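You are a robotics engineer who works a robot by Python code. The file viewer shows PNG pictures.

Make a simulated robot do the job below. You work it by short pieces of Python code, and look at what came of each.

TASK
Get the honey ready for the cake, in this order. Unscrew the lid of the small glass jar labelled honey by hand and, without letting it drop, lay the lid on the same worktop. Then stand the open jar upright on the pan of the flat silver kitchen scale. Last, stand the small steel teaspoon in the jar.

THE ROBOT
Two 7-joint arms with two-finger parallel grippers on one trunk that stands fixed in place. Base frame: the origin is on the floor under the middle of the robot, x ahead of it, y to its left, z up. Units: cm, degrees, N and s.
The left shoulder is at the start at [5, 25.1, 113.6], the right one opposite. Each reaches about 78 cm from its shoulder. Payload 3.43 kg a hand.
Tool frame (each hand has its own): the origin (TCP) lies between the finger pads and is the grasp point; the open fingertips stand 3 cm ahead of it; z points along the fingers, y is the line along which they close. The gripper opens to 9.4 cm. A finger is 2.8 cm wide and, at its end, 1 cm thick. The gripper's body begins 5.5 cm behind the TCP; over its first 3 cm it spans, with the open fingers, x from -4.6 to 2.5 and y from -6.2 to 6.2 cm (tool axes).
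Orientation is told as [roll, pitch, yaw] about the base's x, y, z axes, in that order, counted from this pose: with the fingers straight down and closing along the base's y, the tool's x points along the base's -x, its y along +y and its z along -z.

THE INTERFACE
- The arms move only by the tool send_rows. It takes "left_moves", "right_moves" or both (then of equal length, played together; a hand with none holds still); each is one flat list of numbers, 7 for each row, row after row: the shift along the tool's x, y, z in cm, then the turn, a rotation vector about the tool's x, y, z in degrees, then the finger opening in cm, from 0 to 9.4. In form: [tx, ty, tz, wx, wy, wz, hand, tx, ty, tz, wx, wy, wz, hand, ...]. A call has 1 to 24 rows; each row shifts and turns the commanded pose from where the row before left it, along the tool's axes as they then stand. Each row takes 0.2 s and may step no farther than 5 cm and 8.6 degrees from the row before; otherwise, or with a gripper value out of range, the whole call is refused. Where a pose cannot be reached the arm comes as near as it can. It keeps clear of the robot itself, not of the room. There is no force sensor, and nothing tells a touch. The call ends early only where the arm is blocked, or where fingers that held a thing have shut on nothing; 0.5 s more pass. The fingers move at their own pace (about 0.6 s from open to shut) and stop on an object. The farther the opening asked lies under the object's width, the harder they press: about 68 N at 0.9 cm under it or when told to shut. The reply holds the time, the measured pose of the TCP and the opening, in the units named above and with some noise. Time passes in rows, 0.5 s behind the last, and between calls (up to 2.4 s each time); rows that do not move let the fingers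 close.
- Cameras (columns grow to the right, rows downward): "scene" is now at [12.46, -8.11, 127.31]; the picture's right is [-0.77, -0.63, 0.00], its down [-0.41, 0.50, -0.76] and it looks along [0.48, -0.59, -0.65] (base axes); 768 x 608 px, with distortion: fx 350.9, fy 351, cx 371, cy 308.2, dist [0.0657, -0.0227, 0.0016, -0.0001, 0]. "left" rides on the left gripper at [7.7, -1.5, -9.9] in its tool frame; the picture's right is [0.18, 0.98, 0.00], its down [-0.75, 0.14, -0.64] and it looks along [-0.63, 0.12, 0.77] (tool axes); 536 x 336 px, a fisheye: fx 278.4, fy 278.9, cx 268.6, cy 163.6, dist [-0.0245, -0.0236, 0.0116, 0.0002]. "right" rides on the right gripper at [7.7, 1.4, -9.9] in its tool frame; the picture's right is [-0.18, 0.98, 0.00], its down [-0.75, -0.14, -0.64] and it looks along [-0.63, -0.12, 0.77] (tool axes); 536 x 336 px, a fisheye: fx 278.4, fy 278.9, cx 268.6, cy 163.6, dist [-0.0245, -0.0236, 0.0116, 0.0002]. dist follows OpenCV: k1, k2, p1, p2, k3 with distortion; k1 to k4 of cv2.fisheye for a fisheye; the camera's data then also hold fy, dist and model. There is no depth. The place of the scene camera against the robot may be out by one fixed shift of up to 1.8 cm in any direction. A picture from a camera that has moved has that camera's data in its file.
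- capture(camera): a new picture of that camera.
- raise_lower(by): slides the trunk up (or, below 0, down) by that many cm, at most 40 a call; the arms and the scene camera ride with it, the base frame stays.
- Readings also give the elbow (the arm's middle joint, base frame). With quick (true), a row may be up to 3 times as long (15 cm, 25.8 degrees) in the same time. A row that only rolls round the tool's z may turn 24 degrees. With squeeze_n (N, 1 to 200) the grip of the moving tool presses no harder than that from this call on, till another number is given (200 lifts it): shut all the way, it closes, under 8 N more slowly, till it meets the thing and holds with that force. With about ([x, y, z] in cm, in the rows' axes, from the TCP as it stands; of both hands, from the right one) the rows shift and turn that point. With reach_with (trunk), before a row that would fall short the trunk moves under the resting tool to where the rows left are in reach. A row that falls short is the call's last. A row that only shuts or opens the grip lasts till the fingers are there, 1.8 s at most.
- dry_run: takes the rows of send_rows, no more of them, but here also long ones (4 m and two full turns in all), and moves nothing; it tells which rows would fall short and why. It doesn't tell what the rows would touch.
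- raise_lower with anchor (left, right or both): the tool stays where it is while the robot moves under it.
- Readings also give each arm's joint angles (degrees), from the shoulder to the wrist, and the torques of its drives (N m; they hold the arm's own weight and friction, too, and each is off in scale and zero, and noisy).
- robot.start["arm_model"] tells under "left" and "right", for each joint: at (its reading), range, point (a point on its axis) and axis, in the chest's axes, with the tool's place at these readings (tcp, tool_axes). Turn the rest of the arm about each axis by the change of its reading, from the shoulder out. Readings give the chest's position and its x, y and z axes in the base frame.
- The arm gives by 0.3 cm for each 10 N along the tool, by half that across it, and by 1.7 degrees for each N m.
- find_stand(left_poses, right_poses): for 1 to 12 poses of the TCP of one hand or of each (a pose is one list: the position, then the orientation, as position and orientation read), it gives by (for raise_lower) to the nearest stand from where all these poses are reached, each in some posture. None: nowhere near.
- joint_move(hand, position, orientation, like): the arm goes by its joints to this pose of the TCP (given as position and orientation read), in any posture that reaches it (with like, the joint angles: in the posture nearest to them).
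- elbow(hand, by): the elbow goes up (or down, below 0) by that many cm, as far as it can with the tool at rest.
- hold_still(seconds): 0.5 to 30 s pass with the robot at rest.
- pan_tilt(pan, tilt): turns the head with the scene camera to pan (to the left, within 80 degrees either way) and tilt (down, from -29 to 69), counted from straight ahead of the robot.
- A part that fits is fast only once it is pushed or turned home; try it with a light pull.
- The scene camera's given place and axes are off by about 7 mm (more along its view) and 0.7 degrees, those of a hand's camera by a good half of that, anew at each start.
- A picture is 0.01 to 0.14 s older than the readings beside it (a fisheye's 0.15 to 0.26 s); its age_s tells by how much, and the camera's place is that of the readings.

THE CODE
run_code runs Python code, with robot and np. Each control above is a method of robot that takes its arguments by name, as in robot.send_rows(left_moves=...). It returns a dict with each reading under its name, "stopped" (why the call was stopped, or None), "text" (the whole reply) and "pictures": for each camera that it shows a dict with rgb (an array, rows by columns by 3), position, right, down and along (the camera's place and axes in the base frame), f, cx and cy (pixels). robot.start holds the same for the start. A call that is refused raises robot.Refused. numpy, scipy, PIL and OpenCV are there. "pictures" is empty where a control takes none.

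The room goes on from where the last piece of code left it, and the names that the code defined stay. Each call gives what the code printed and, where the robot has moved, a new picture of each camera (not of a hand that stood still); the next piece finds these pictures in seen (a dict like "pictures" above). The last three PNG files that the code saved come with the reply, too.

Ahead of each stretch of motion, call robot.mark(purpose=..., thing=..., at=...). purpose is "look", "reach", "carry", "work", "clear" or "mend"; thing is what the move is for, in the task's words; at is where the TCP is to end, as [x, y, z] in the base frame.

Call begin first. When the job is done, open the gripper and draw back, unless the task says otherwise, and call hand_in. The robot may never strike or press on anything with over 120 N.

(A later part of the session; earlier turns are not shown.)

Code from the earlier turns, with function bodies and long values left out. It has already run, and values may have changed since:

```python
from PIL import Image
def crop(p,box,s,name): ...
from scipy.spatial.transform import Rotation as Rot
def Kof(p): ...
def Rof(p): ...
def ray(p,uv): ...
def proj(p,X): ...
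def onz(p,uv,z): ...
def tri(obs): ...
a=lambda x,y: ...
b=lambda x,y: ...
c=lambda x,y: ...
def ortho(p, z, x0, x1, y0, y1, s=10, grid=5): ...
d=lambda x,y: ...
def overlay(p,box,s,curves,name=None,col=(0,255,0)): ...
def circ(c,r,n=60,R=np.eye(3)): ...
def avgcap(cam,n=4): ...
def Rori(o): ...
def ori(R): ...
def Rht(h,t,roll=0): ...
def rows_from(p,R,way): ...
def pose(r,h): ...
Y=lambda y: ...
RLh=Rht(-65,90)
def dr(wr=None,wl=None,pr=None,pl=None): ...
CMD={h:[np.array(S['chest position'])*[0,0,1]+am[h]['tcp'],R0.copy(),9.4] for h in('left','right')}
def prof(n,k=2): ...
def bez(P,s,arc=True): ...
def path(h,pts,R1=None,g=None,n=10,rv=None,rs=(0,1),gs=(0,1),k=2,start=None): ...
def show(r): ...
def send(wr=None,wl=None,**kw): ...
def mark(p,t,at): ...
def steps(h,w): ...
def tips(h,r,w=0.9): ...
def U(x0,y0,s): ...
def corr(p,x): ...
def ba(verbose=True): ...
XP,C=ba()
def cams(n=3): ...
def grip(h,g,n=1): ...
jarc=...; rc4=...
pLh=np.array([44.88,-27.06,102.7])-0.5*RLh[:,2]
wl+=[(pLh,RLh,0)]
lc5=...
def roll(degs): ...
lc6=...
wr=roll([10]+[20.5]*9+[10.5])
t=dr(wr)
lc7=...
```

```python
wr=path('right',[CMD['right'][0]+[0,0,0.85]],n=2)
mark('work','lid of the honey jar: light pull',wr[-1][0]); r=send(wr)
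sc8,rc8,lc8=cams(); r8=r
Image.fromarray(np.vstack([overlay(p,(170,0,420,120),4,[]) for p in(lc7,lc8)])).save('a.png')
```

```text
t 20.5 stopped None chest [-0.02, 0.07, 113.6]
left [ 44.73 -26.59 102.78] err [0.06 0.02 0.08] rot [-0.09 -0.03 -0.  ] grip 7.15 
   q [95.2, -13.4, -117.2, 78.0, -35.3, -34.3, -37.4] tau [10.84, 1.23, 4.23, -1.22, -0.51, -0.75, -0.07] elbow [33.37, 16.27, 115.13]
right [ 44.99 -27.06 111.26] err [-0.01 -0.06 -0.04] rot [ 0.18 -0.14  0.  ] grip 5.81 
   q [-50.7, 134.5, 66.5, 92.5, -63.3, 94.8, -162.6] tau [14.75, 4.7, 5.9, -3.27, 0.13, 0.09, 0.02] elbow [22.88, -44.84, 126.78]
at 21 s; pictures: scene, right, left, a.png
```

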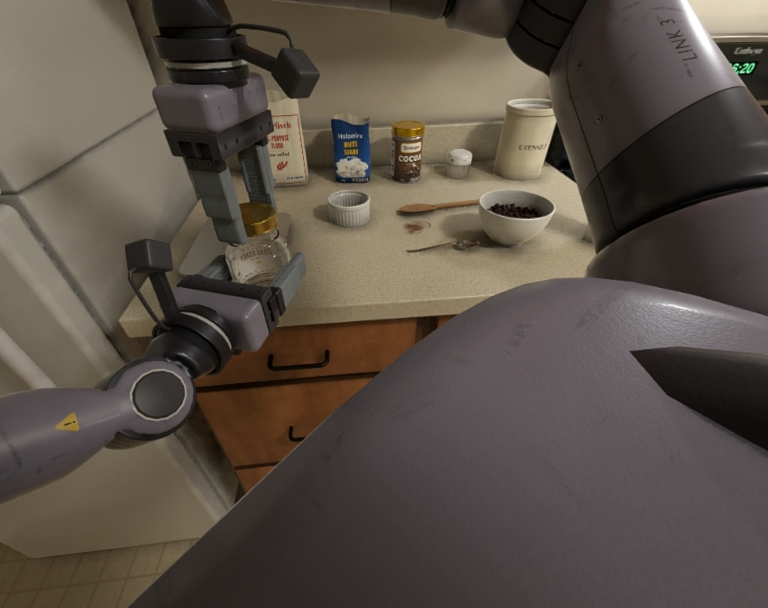

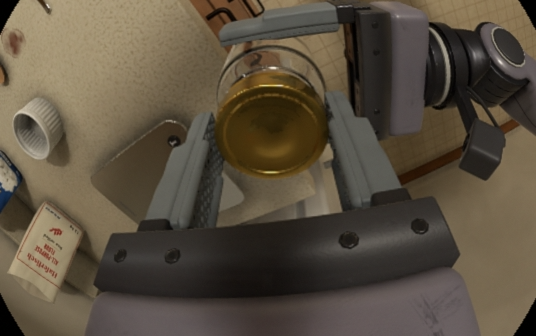

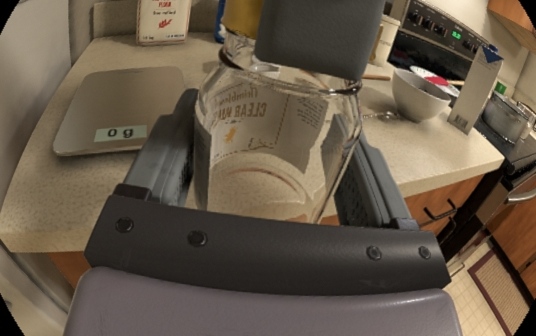

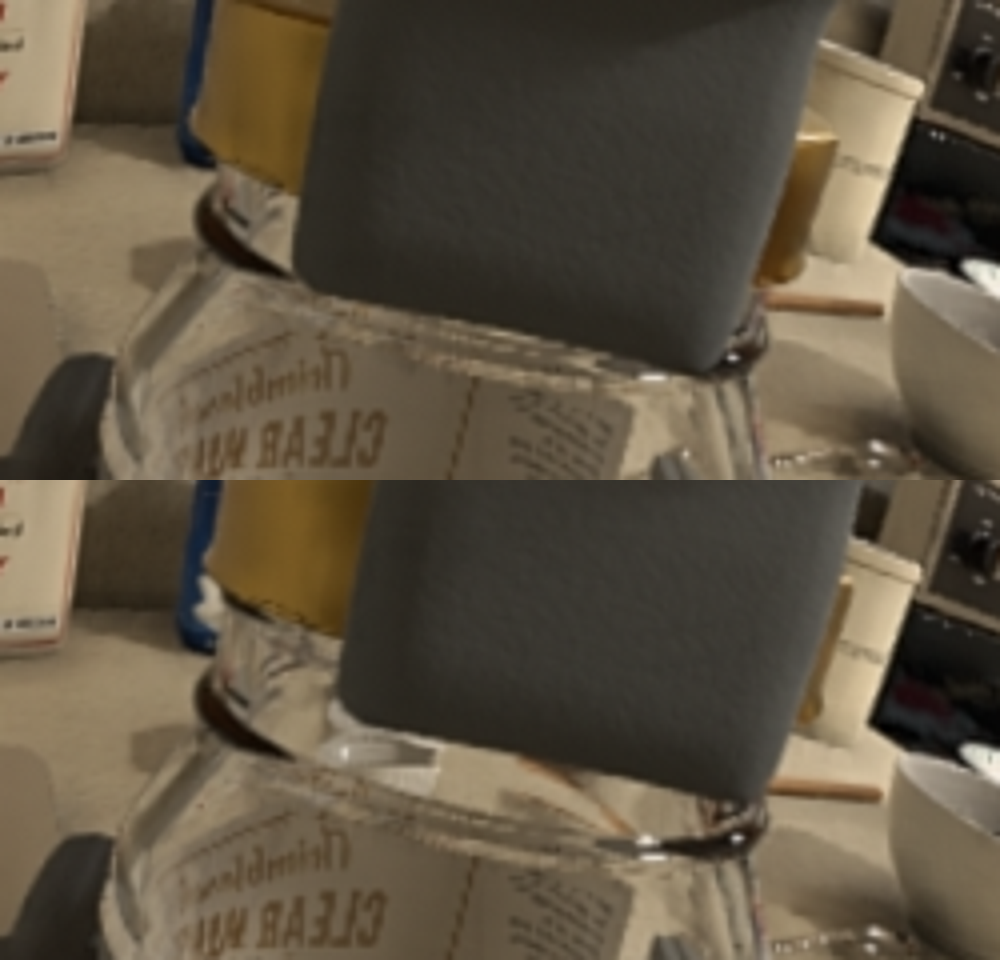

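```python
LS=np.array([46.5,-46.5])
p=CMD['right'][0]
wr=path('right',[p+[0,0,5],p+[0,0,7],[*LS,119],[*LS,108],[*LS,95.3]],rv=[0,0,-115],n=19,rs=(0.08,0.95),k=3)
wr+=[(np.array([*LS,z]),wr[-1][1],0) for z in(94.9,94.6)]
print(steps('right',wr)); print(np.array([w[0] for w in wr])); t=dr(wr);print(t)
```

```text
(np.float64(2.3499809921330415), np.float64(8.261494252873586))
[[ 45.   -27.   111.89]
 [ 45.01 -27.08 113.06]
 [ 45.05 -27.7  114.69]
 [ 45.2  -29.62 115.98]
 [ 45.38 -31.92 116.39]
 [ 45.56 -34.25 116.26]
 [ 45.73 -36.53 115.73]
 [ 45.9  -38.7  114.84]
 [ 46.05 -40.68 113.59]
 [ 46.19 -42.41 112.  ]
 [ 46.29 -43.81 110.13]
 [ 46.38 -44.88 108.04]
 [ 46.43 -45.62 105.81]
 [ 46.47 -46.09 103.51]
 [ 46.49 -46.35 101.17]
 [ 46.5  -46.47  98.83]
 [ 46.5  -46.5   97.06]
 [ 46.5  -46.5   95.89]
 [ 46.5  -46.5   95.3 ]
 [ 46.5  -46.5   94.9 ]
 [ 46.5  -46.5   94.6 ]]
every row is in reach
at 21 s; pictures: scene
```

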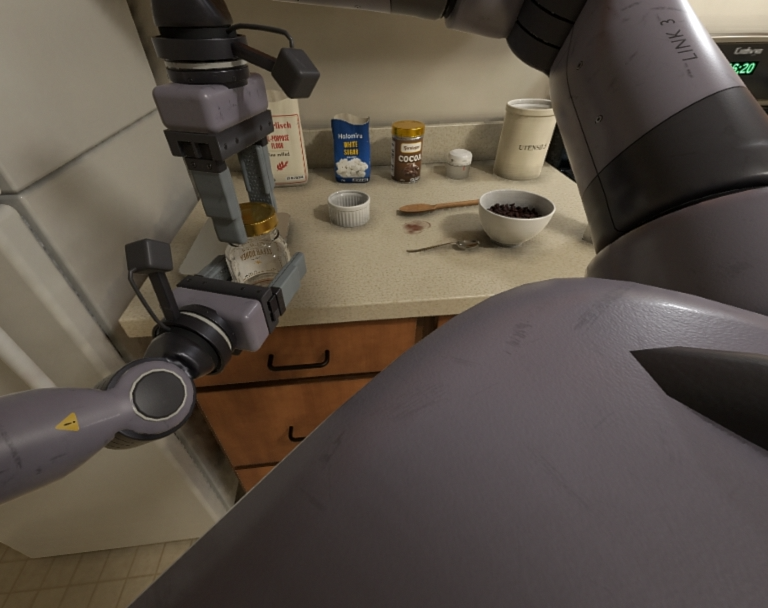

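```python
wr=wr[:-2]+[(np.array([*LS,z]),wr[-1][1],0) for z in(94.85,94.5,94.25)]
mark('carry','lid of the honey jar, to the worktop',wr[-1][0]); r=send(wr)
sc9,rc9,lc9=cams(); r9=r
overlay(sc9,(200,170,500,320),5,[],'a.png');overlay(lc9,(170,0,480,160),4,[],'b.png');
```

```text
t 25.4 stopped None chest [-0.05, 0.1, 113.67]
left [ 44.7  -26.57 102.78] err [0.03 0.04 0.08] rot [-0.18 -0.08  0.1 ] grip 7.15 
   q [95.1, -13.4, -117.3, 78.0, -35.4, -34.3, -37.4] tau [10.31, 0.91, 4.55, -1.59, -0.58, -0.77, -0.01] elbow [33.24, 16.74, 115.21]
right [ 46.52 -46.51  94.51] err [ 0.02 -0.01  0.26] rot [-0.   0.1  0. ] grip 5.81 
   q [-52.4, 122.2, 32.6, 82.2, -66.5, 70.1, -79.6] tau [12.52, 7.8, 4.54, -2.05, 0.19, -0.46, -0.08] elbow [19.17, -49.59, 122.23]
at 25 s; pictures: scene, right, left, a.png, b.png
```

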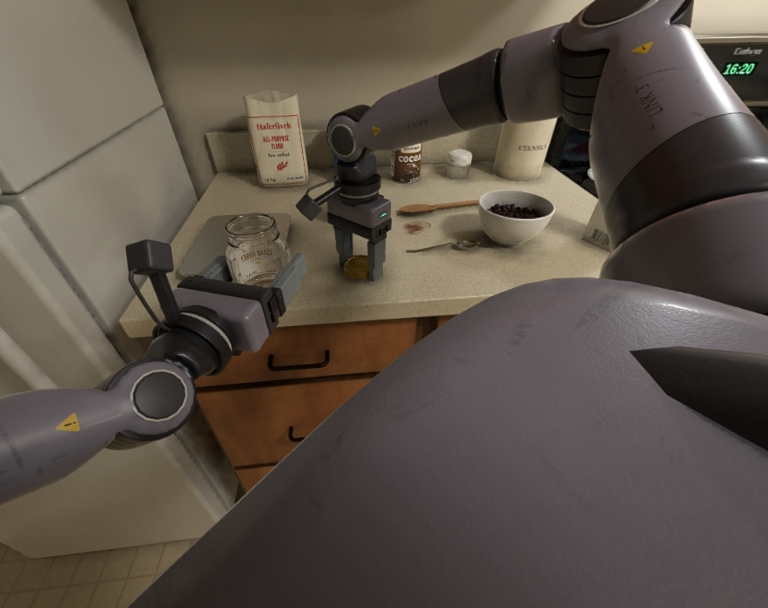

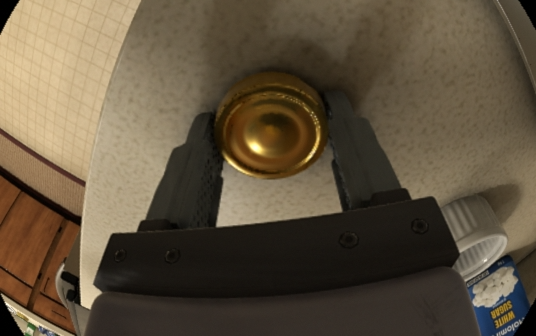

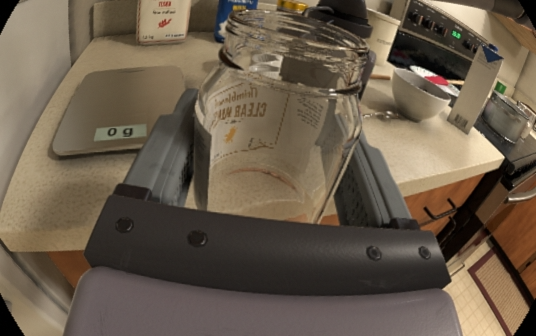

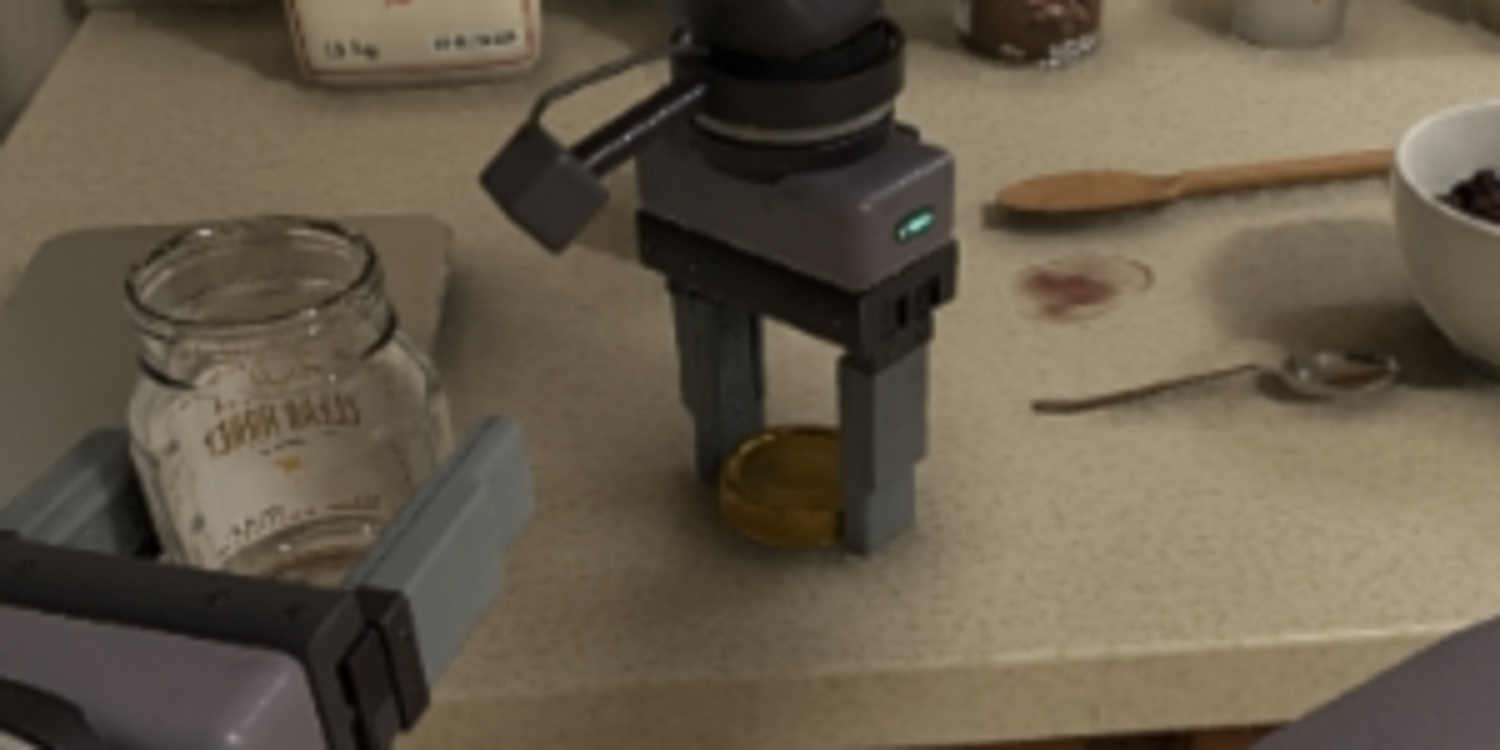

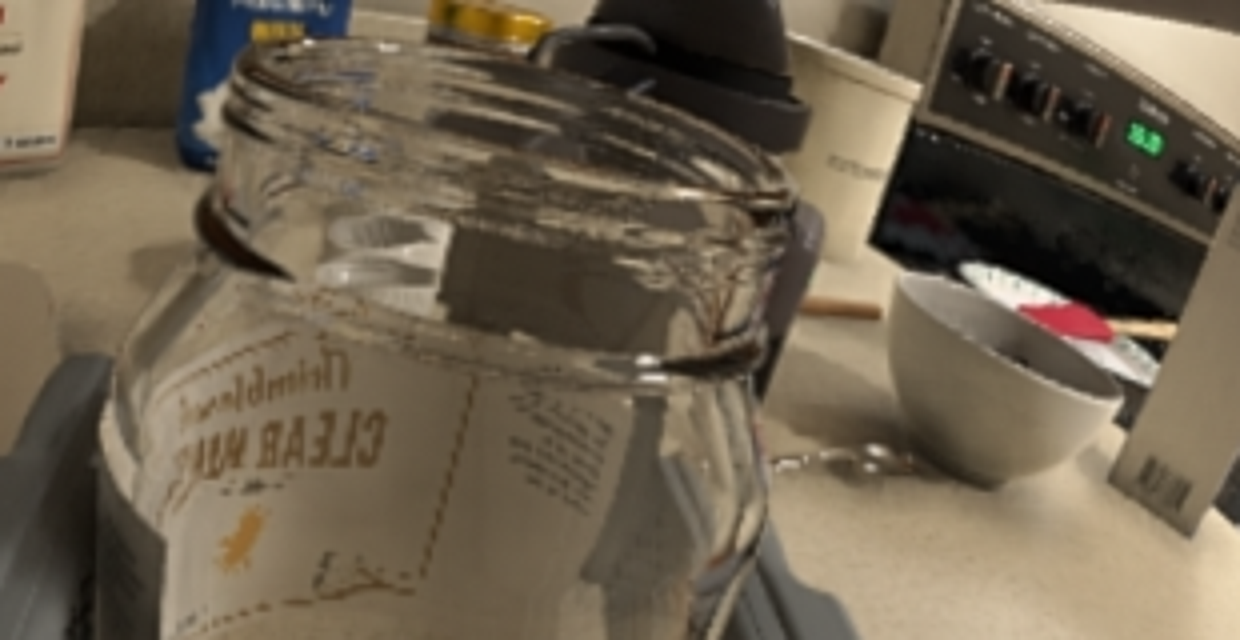

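```python
HJ=np.array([44.9,-27.05])
cur=[circ([*HJ,108.7],2.62),circ([*HJ,107.15],2.72),circ([*HJ,105.2],3.48)]
overlay(sc9,(200,190,320,310),8,cur,'a.png');overlay(lc9,(170,0,420,160),5,cur,'b.png');
Image.fromarray(np.hstack([ortho(rc4,93.1,52,88,-56,-22,20),ortho(C['s'],93.1,52,88,-56,-22,20)])).save('c.png')
```

```text
at 25 s; pictures: a.png, b.png, c.png
```

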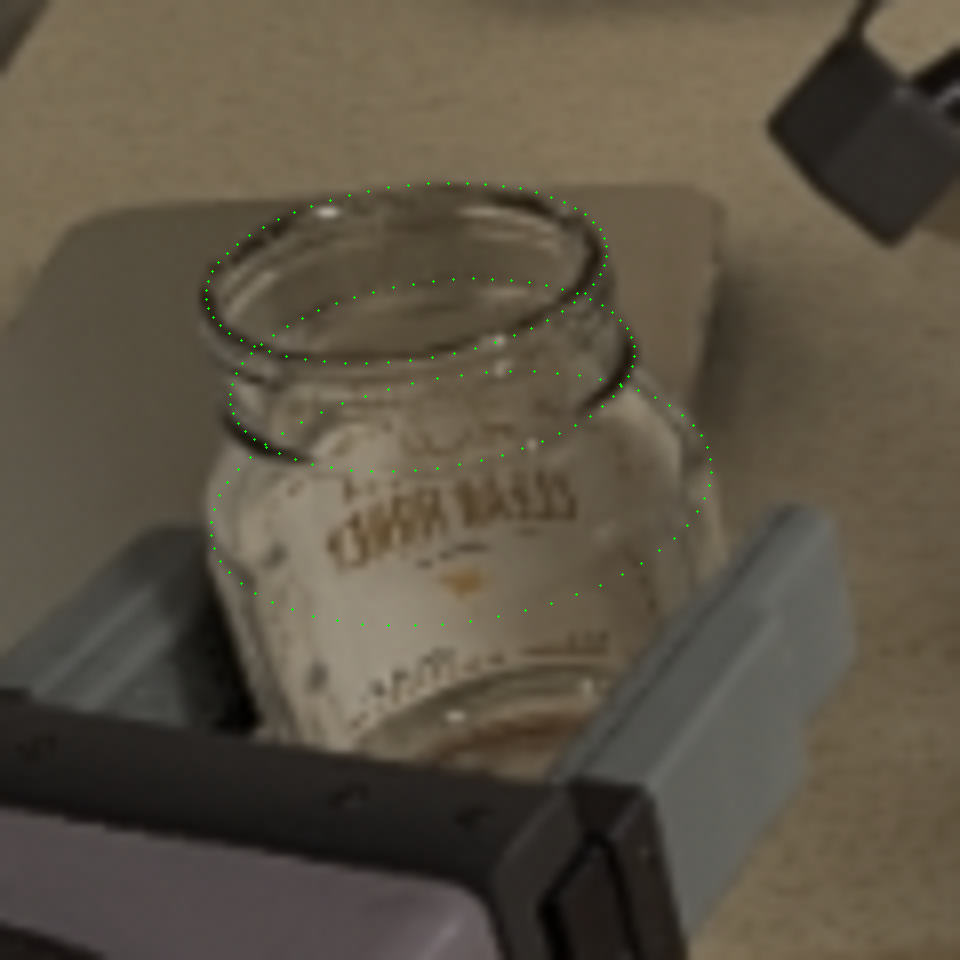

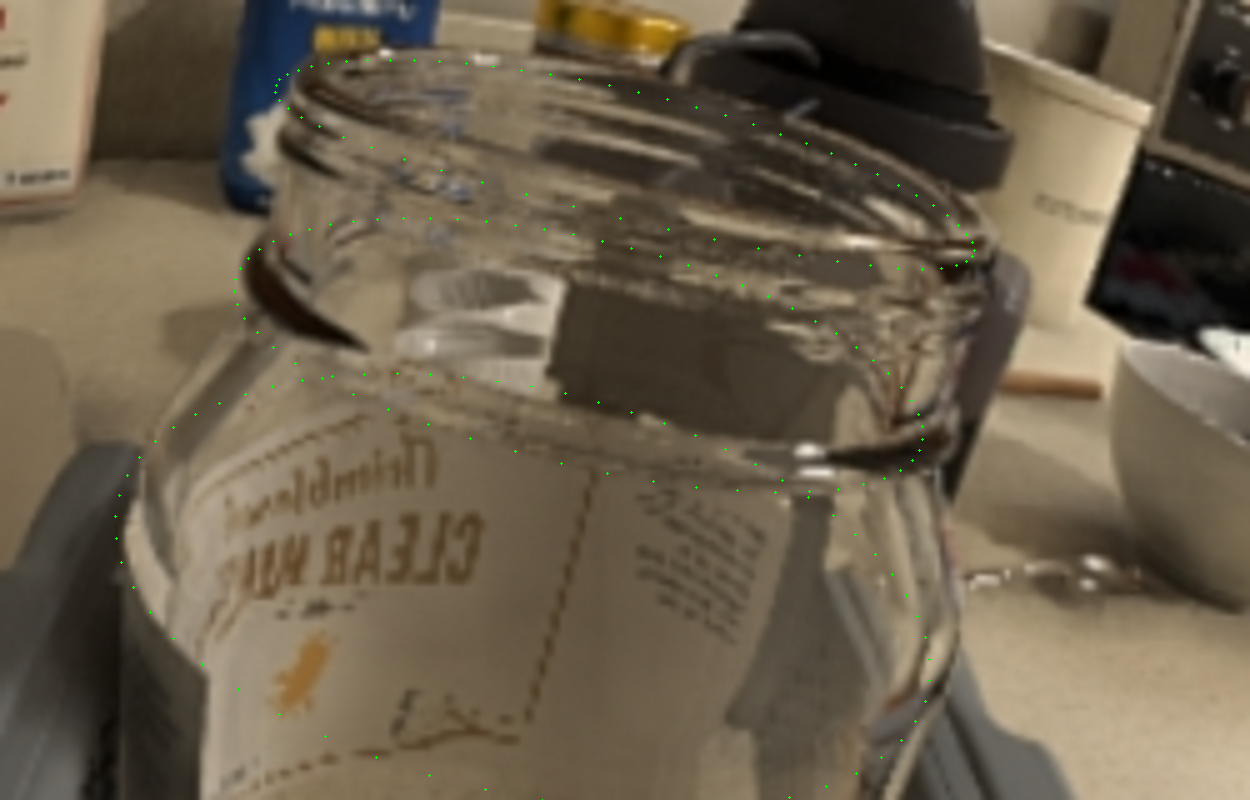

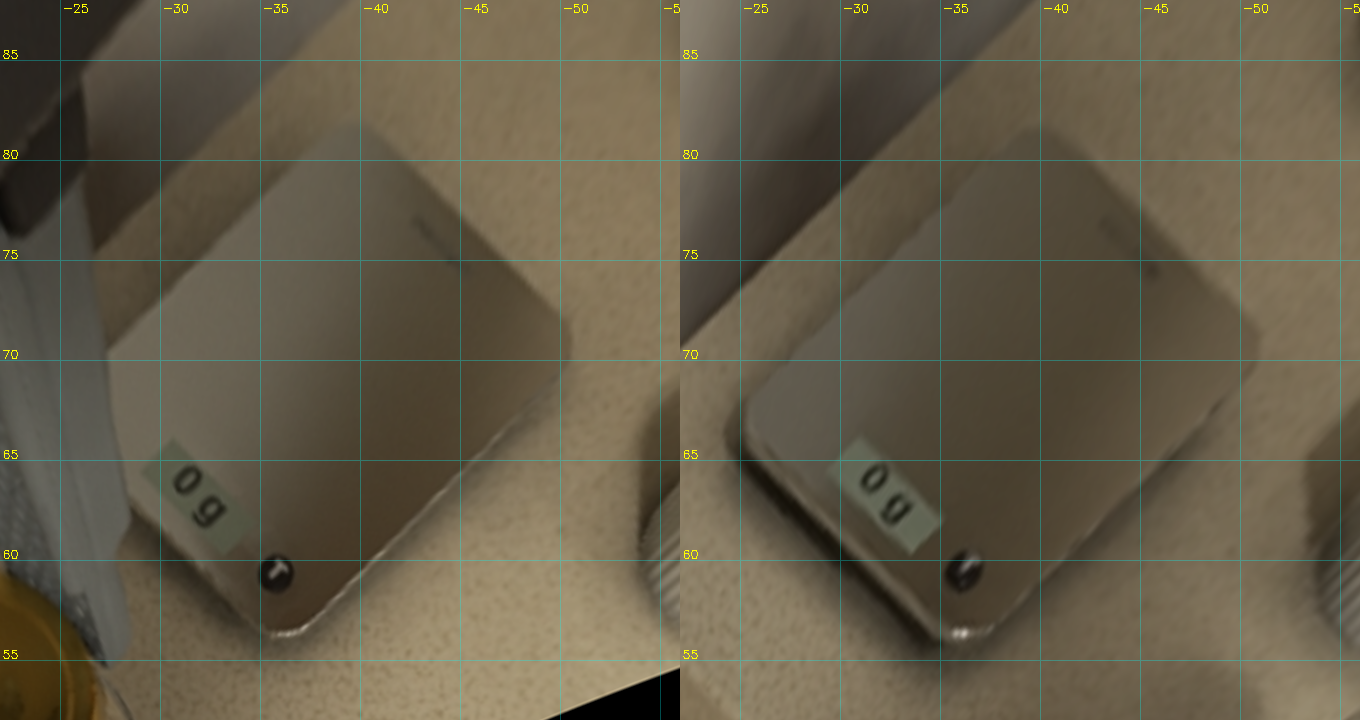

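```python
HJ=np.array([44.86,-27.08]); Rg=Rht(25,65); pg=np.array([*HJ,108.7])-1.4*Rg[:,2]
p,R,_=CMD['right']
w1=[(np.array([*LS,94.5]),R,7.6),(np.array([*LS,94.5]),R,7.6),(np.array([*LS,94.5]),R,7.6)]
st=[w1[-1][0],R,7.6]
w2=path('right',[[*LS,106],[42,-46,116],pg+[-3,-1,11],pg+[-2.2,-1.0,5.5],pg+[-0.9,-.42,2.2]],Rg,g=8.4,n=16,rs=(0.08,0.85),start=st)
print(np.array([w[0] for w in w2]));print(steps('right',w1+w2)); t=dr(w1+w2+[(pg,Rg,8.4)]);print(t)
```

```text
[[ 46.49 -46.5   95.36]
 [ 46.41 -46.48  97.09]
 [ 46.17 -46.34  99.67]
 [ 45.8  -46.03 102.21]
 [ 45.33 -45.47 104.7 ]
 [ 44.78 -44.61 107.08]
 [ 44.19 -43.43 109.31]
 [ 43.6  -41.91 111.32]
 [ 43.03 -40.08 113.06]
 [ 42.51 -37.98 114.47]
 [ 42.08 -35.63 115.48]
 [ 41.78 -33.1  115.94]
 [ 41.71 -30.56 115.54]
 [ 42.06 -28.69 113.87]
 [ 42.52 -28.18 112.29]
 [ 42.81 -28.04 111.49]]
(np.float64(2.591470148841411), np.float64(8.285430449446583))
every row is in reach
at 25 s; pictures: scene
```

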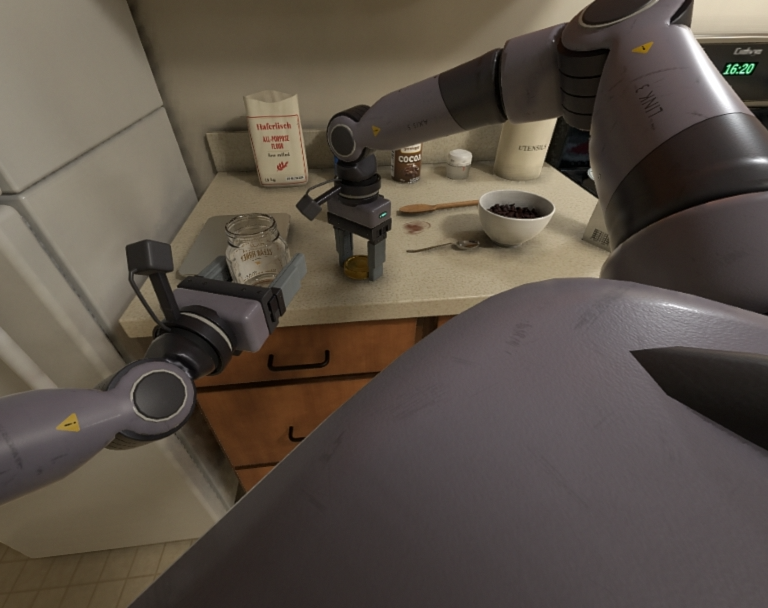

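```python
def handpts(p,R,g):
    P=[[x,s*(g/2+y),z] for s in(-1,1) for x in(-1.4,0,1.4) for y in(0,1.2) for z in np.linspace(-5.5,3,10)]
    P+=[[x,y,z] for x in(-4.6,-1,2.5) for y in np.linspace(-6.2,6.2,9) for z in(-5.5,-8.5,-12)]
    P+=[[x,y,z] for x in(6.5,10.5) for y in(-.5,3.5) for z in(-8.5,-13)]
    return p+np.array(P)@R.T
def dcyl(P,c,r,z0,z1):
    a=np.linalg.norm(P[:,:2]-c,axis=1)-r;b=np.maximum(P[:,2]-z1,z0-P[:,2])
    return (np.hypot(np.maximum(a,0),np.maximum(b,0))+np.minimum(np.maximum(a,b),0)).min()
w1=[(CMD['right'][0],R,7.6)]
st=[w1[-1][0],R,7.6]
w2=path('right',[[*LS,106],[42,-46,115],pg+[-3,-2,10],pg+[-2.2,-1.0,4.5],pg],Rg,g=8.4,n=17,rs=(0.08,0.82),start=st)
cl=[min(dcyl(handpts(*w),HJ,2.75,99,108.8),dcyl(handpts(*w),HJ,3.55,99,106.3),dcyl(handpts(*w),LS,2.9,91,93)) for w in w2]
print(np.round(cl,1),steps('right',w1+w2)); t=dr(w1+w2);print(t)
if t.startswith('every') and min(cl)>.8:
    mark('clear','lid of the honey jar',w1[-1][0]); r=send(w1)
    if r['right_grip_width']>7:
        mark('reach','open honey jar',pg); r=send(w2)
    sc10,rc10,lc10=cams(); r10=r
    cur=[circ([*HJ,108.7],2.62),circ([*HJ,107.15],2.72)]+tips('right',r,1.3)
    overlay(sc10,(180,170,420,320),5,cur,'a.png');overlay(rc10,(150,40,400,230),4,cur,'b.png')
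```

```text
[0.9 1.1 3.2 5.3 7.5 9.8 9.1 7.5 6.2 4.9 4.2 3.4 3.2 2.2 1.3 1.4 0.9] (np.float64(2.4675176011693036), np.float64(8.046571193246317))
every row is in reach
t 26.1 stopped None chest [-0.05, 0.1, 113.67]
left [ 44.71 -26.56 102.74] err [0.04 0.05 0.04] rot [-0.1  -0.02  0.1 ] grip 7.15 
   q [95.1, -13.4, -117.3, 77.9, -35.4, -34.3, -37.4] tau [11.14, 1.09, 4.63, -1.54, -0.42, -0.76, -0.06] elbow [33.55, 16.32, 115.25]
right [ 46.62 -46.53  94.43] err [ 0.12 -0.03  0.18] rot [0.  0.  0.1] grip 7.58 
   q [-52.5, 122.4, 32.7, 82.0, -66.4, 70.0, -79.7] tau [10.83, 6.55, 3.46, -0.96, 0.3, 0.3, 0.05] elbow [19.75, -49.51, 122.72]
t 30.1 stopped None chest [-0.02, 0.07, 113.66]
left [ 44.73 -26.58 102.74] err [0.06 0.03 0.04] rot [-0.1  -0.01  0.1 ] grip 7.15 
   q [95.1, -13.4, -117.3, 77.9, -35.4, -34.3, -37.4] tau [11.02, 1.16, 4.67, -1.42, -0.51, -0.76, -0.03] elbow [33.55, 16.32, 115.25]
right [ 43.54 -27.6  109.19] err [-0.17  0.02 -0.1 ] rot [ 0.11  0.16 -0.04] grip 8.48 
   q [-23.0, 91.4, 31.7, 137.0, -118.1, 37.4, 39.7] tau [7.65, 8.71, 6.13, -1.22, -0.18, -0.76, -0.05] elbow [7.45, -55.01, 114.29]
at 30 s; pictures: scene, right, left, a.png, b.png
```

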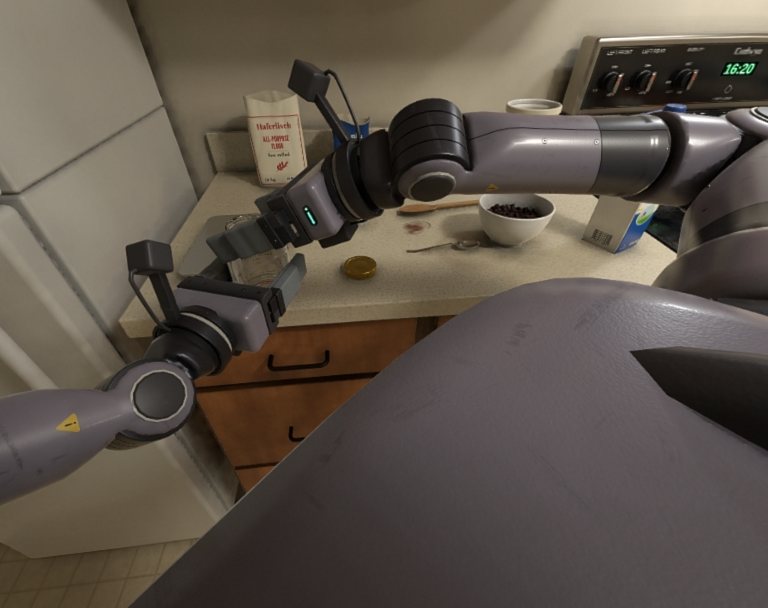

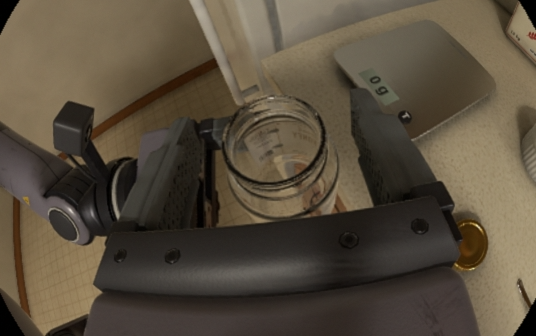

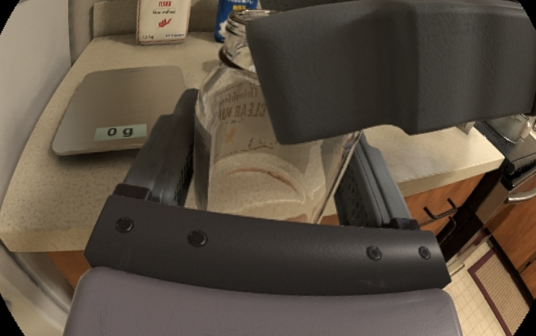

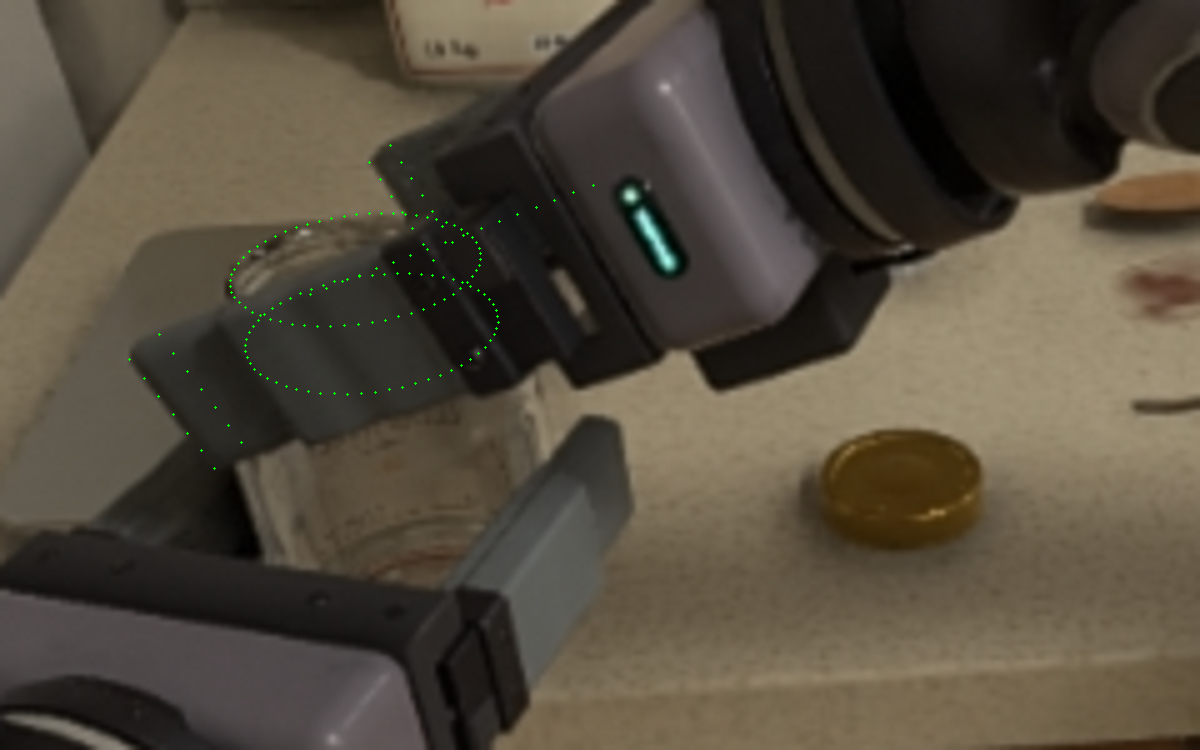

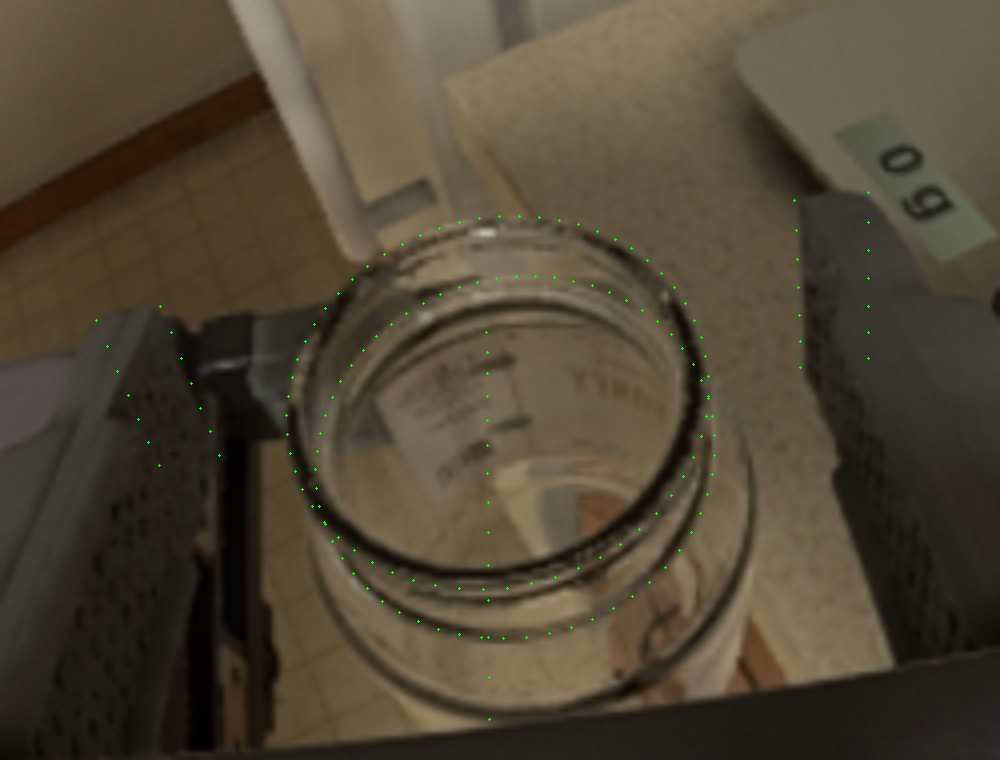

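```python
mark('reach','open honey jar',pg); r=send(grip('right',0),squeeze_n=40)
sc11,rc11,lc11=cams(); r11=r
cur=[circ([*HJ,108.7],2.62),circ([*HJ,107.15],2.72)]+tips('right',r,1.3)
overlay(lc11,(170,0,480,200),4,cur,'a.png');overlay(rc11,(150,40,400,230),4,cur,'b.png');
```

```text
t 31.9 stopped None chest [-0.02, 0.07, 113.66]
left [ 44.68 -26.67 102.69] err [ 0.01 -0.06 -0.01] rot [0.11 0.16 0.1 ] grip 7.15 
   q [95.1, -13.4, -117.3, 78.0, -35.5, -34.1, -37.3] tau [10.93, 0.48, 4.55, -1.62, -0.64, -0.86, -0.03] elbow [33.64, 16.55, 115.58]
right [ 43.63 -27.69 109.33] err [-0.08 -0.07  0.04] rot [0.08 0.04 0.18] grip 5.53 
   q [-22.9, 91.5, 31.7, 136.7, -117.6, 37.2, 39.2] tau [7.46, 10.0, 5.79, -1.14, -0.06, -0.74, 0.04] elbow [7.45, -55.01, 114.29]
at 32 s; pictures: scene, right, left, a.png, b.png
```

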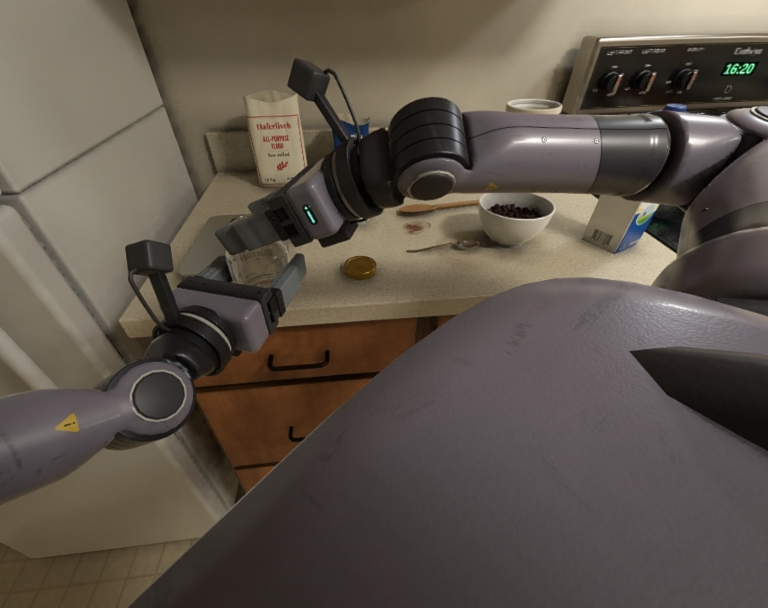

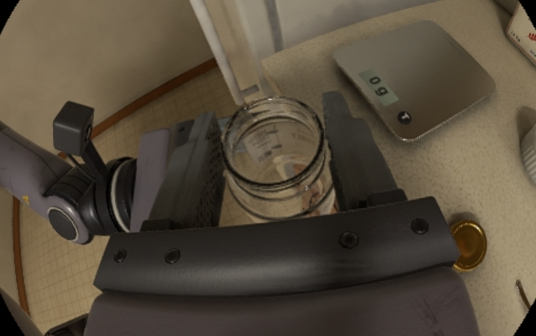

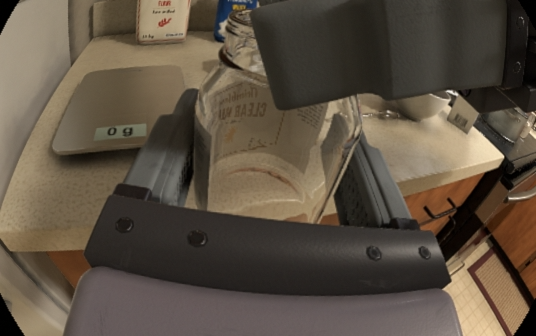

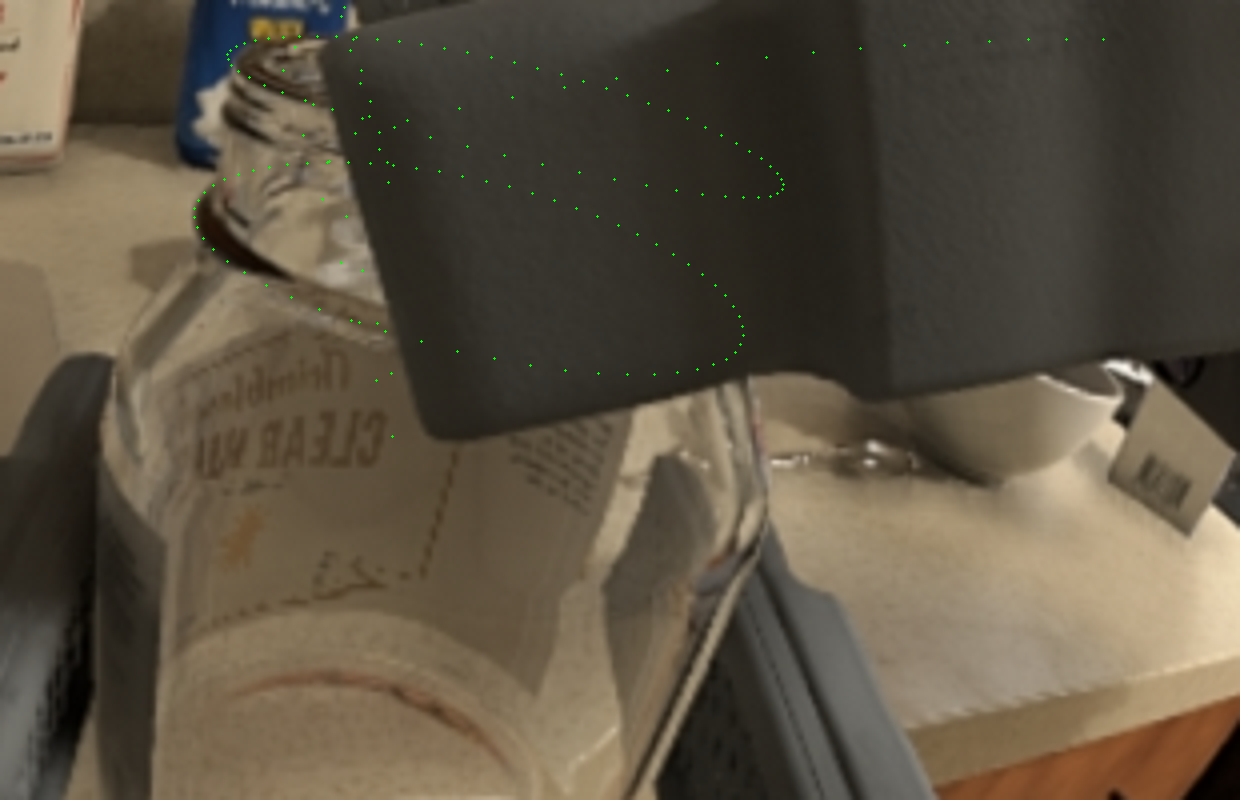

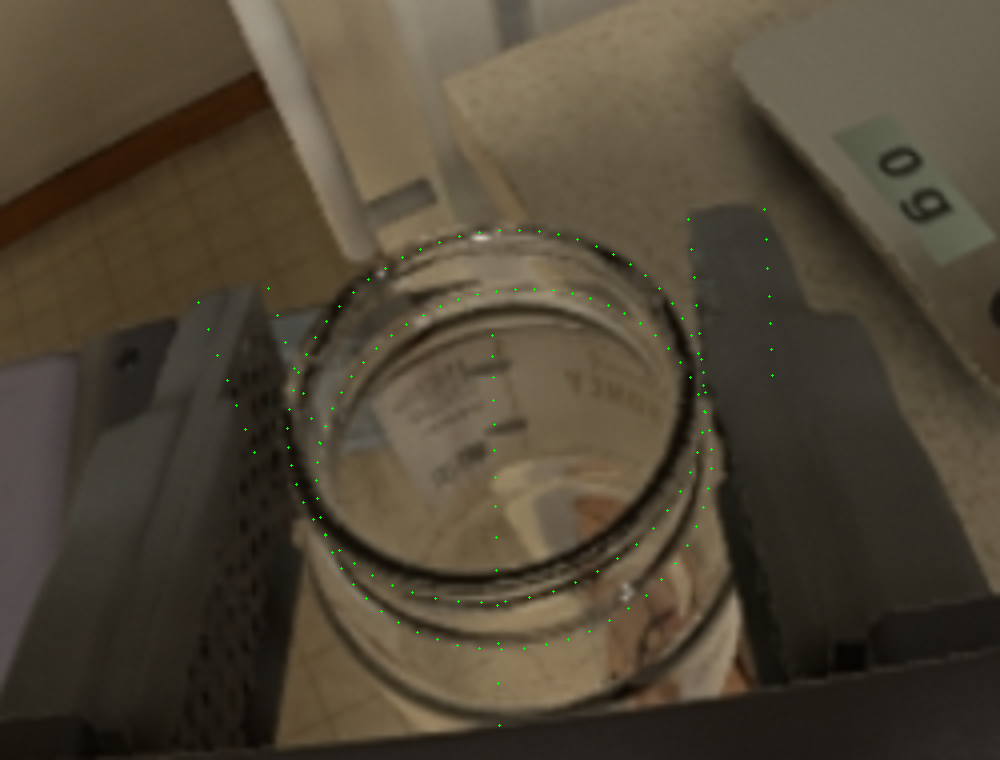

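```python
wl=grip('left',9.4); wl+=path('left',[pLh-10*RLh[:,2]],n=6,start=[pLh,RLh,9.4])
t=dr(None,wl);print(t)
if t.startswith('every'):
    mark('clear','honey jar',wl[-1][0]); r=send(None,wl)
    sc12,rc12,lc12=cams(); r12=r
    cur=[circ([*HJ,108.7],2.62),circ([*HJ,107.15],2.72),circ([*HJ,105.2],3.48),circ([*HJ,99.6],3.45)]
    overlay(sc12,(190,190,330,320),6,cur,'a.png');overlay(lc12,(170,0,400,170),5,cur,'b.png');overlay(rc12,(150,40,400,230),4,cur,'c.png')
```

```text
every row is in reach
t 34.2 stopped None chest [-0.02, 0.07, 113.57]
left [ 40.53 -17.61 102.93] err [ 0.09 -0.07  0.23] rot [0.07 0.19 0.  ] grip 9.41 
   q [100.3, 1.7, -120.5, 104.8, -34.3, -45.4, -42.5] tau [10.4, 1.45, 3.94, -0.2, -0.63, -0.52, -0.12] elbow [34.62, 24.38, 118.01]
right [ 43.64 -27.7  109.32] err [-0.07 -0.08  0.03] rot [0.14 0.4  0.13] grip 5.25 
   q [-22.8, 91.7, 31.8, 136.6, -117.1, 37.4, 39.2] tau [8.28, 9.8, 6.49, -1.4, -0.39, -1.24, 0.01] elbow [7.45, -55.01, 114.29]
at 34 s; pictures: scene, right, left, a.png, b.png, c.png
```

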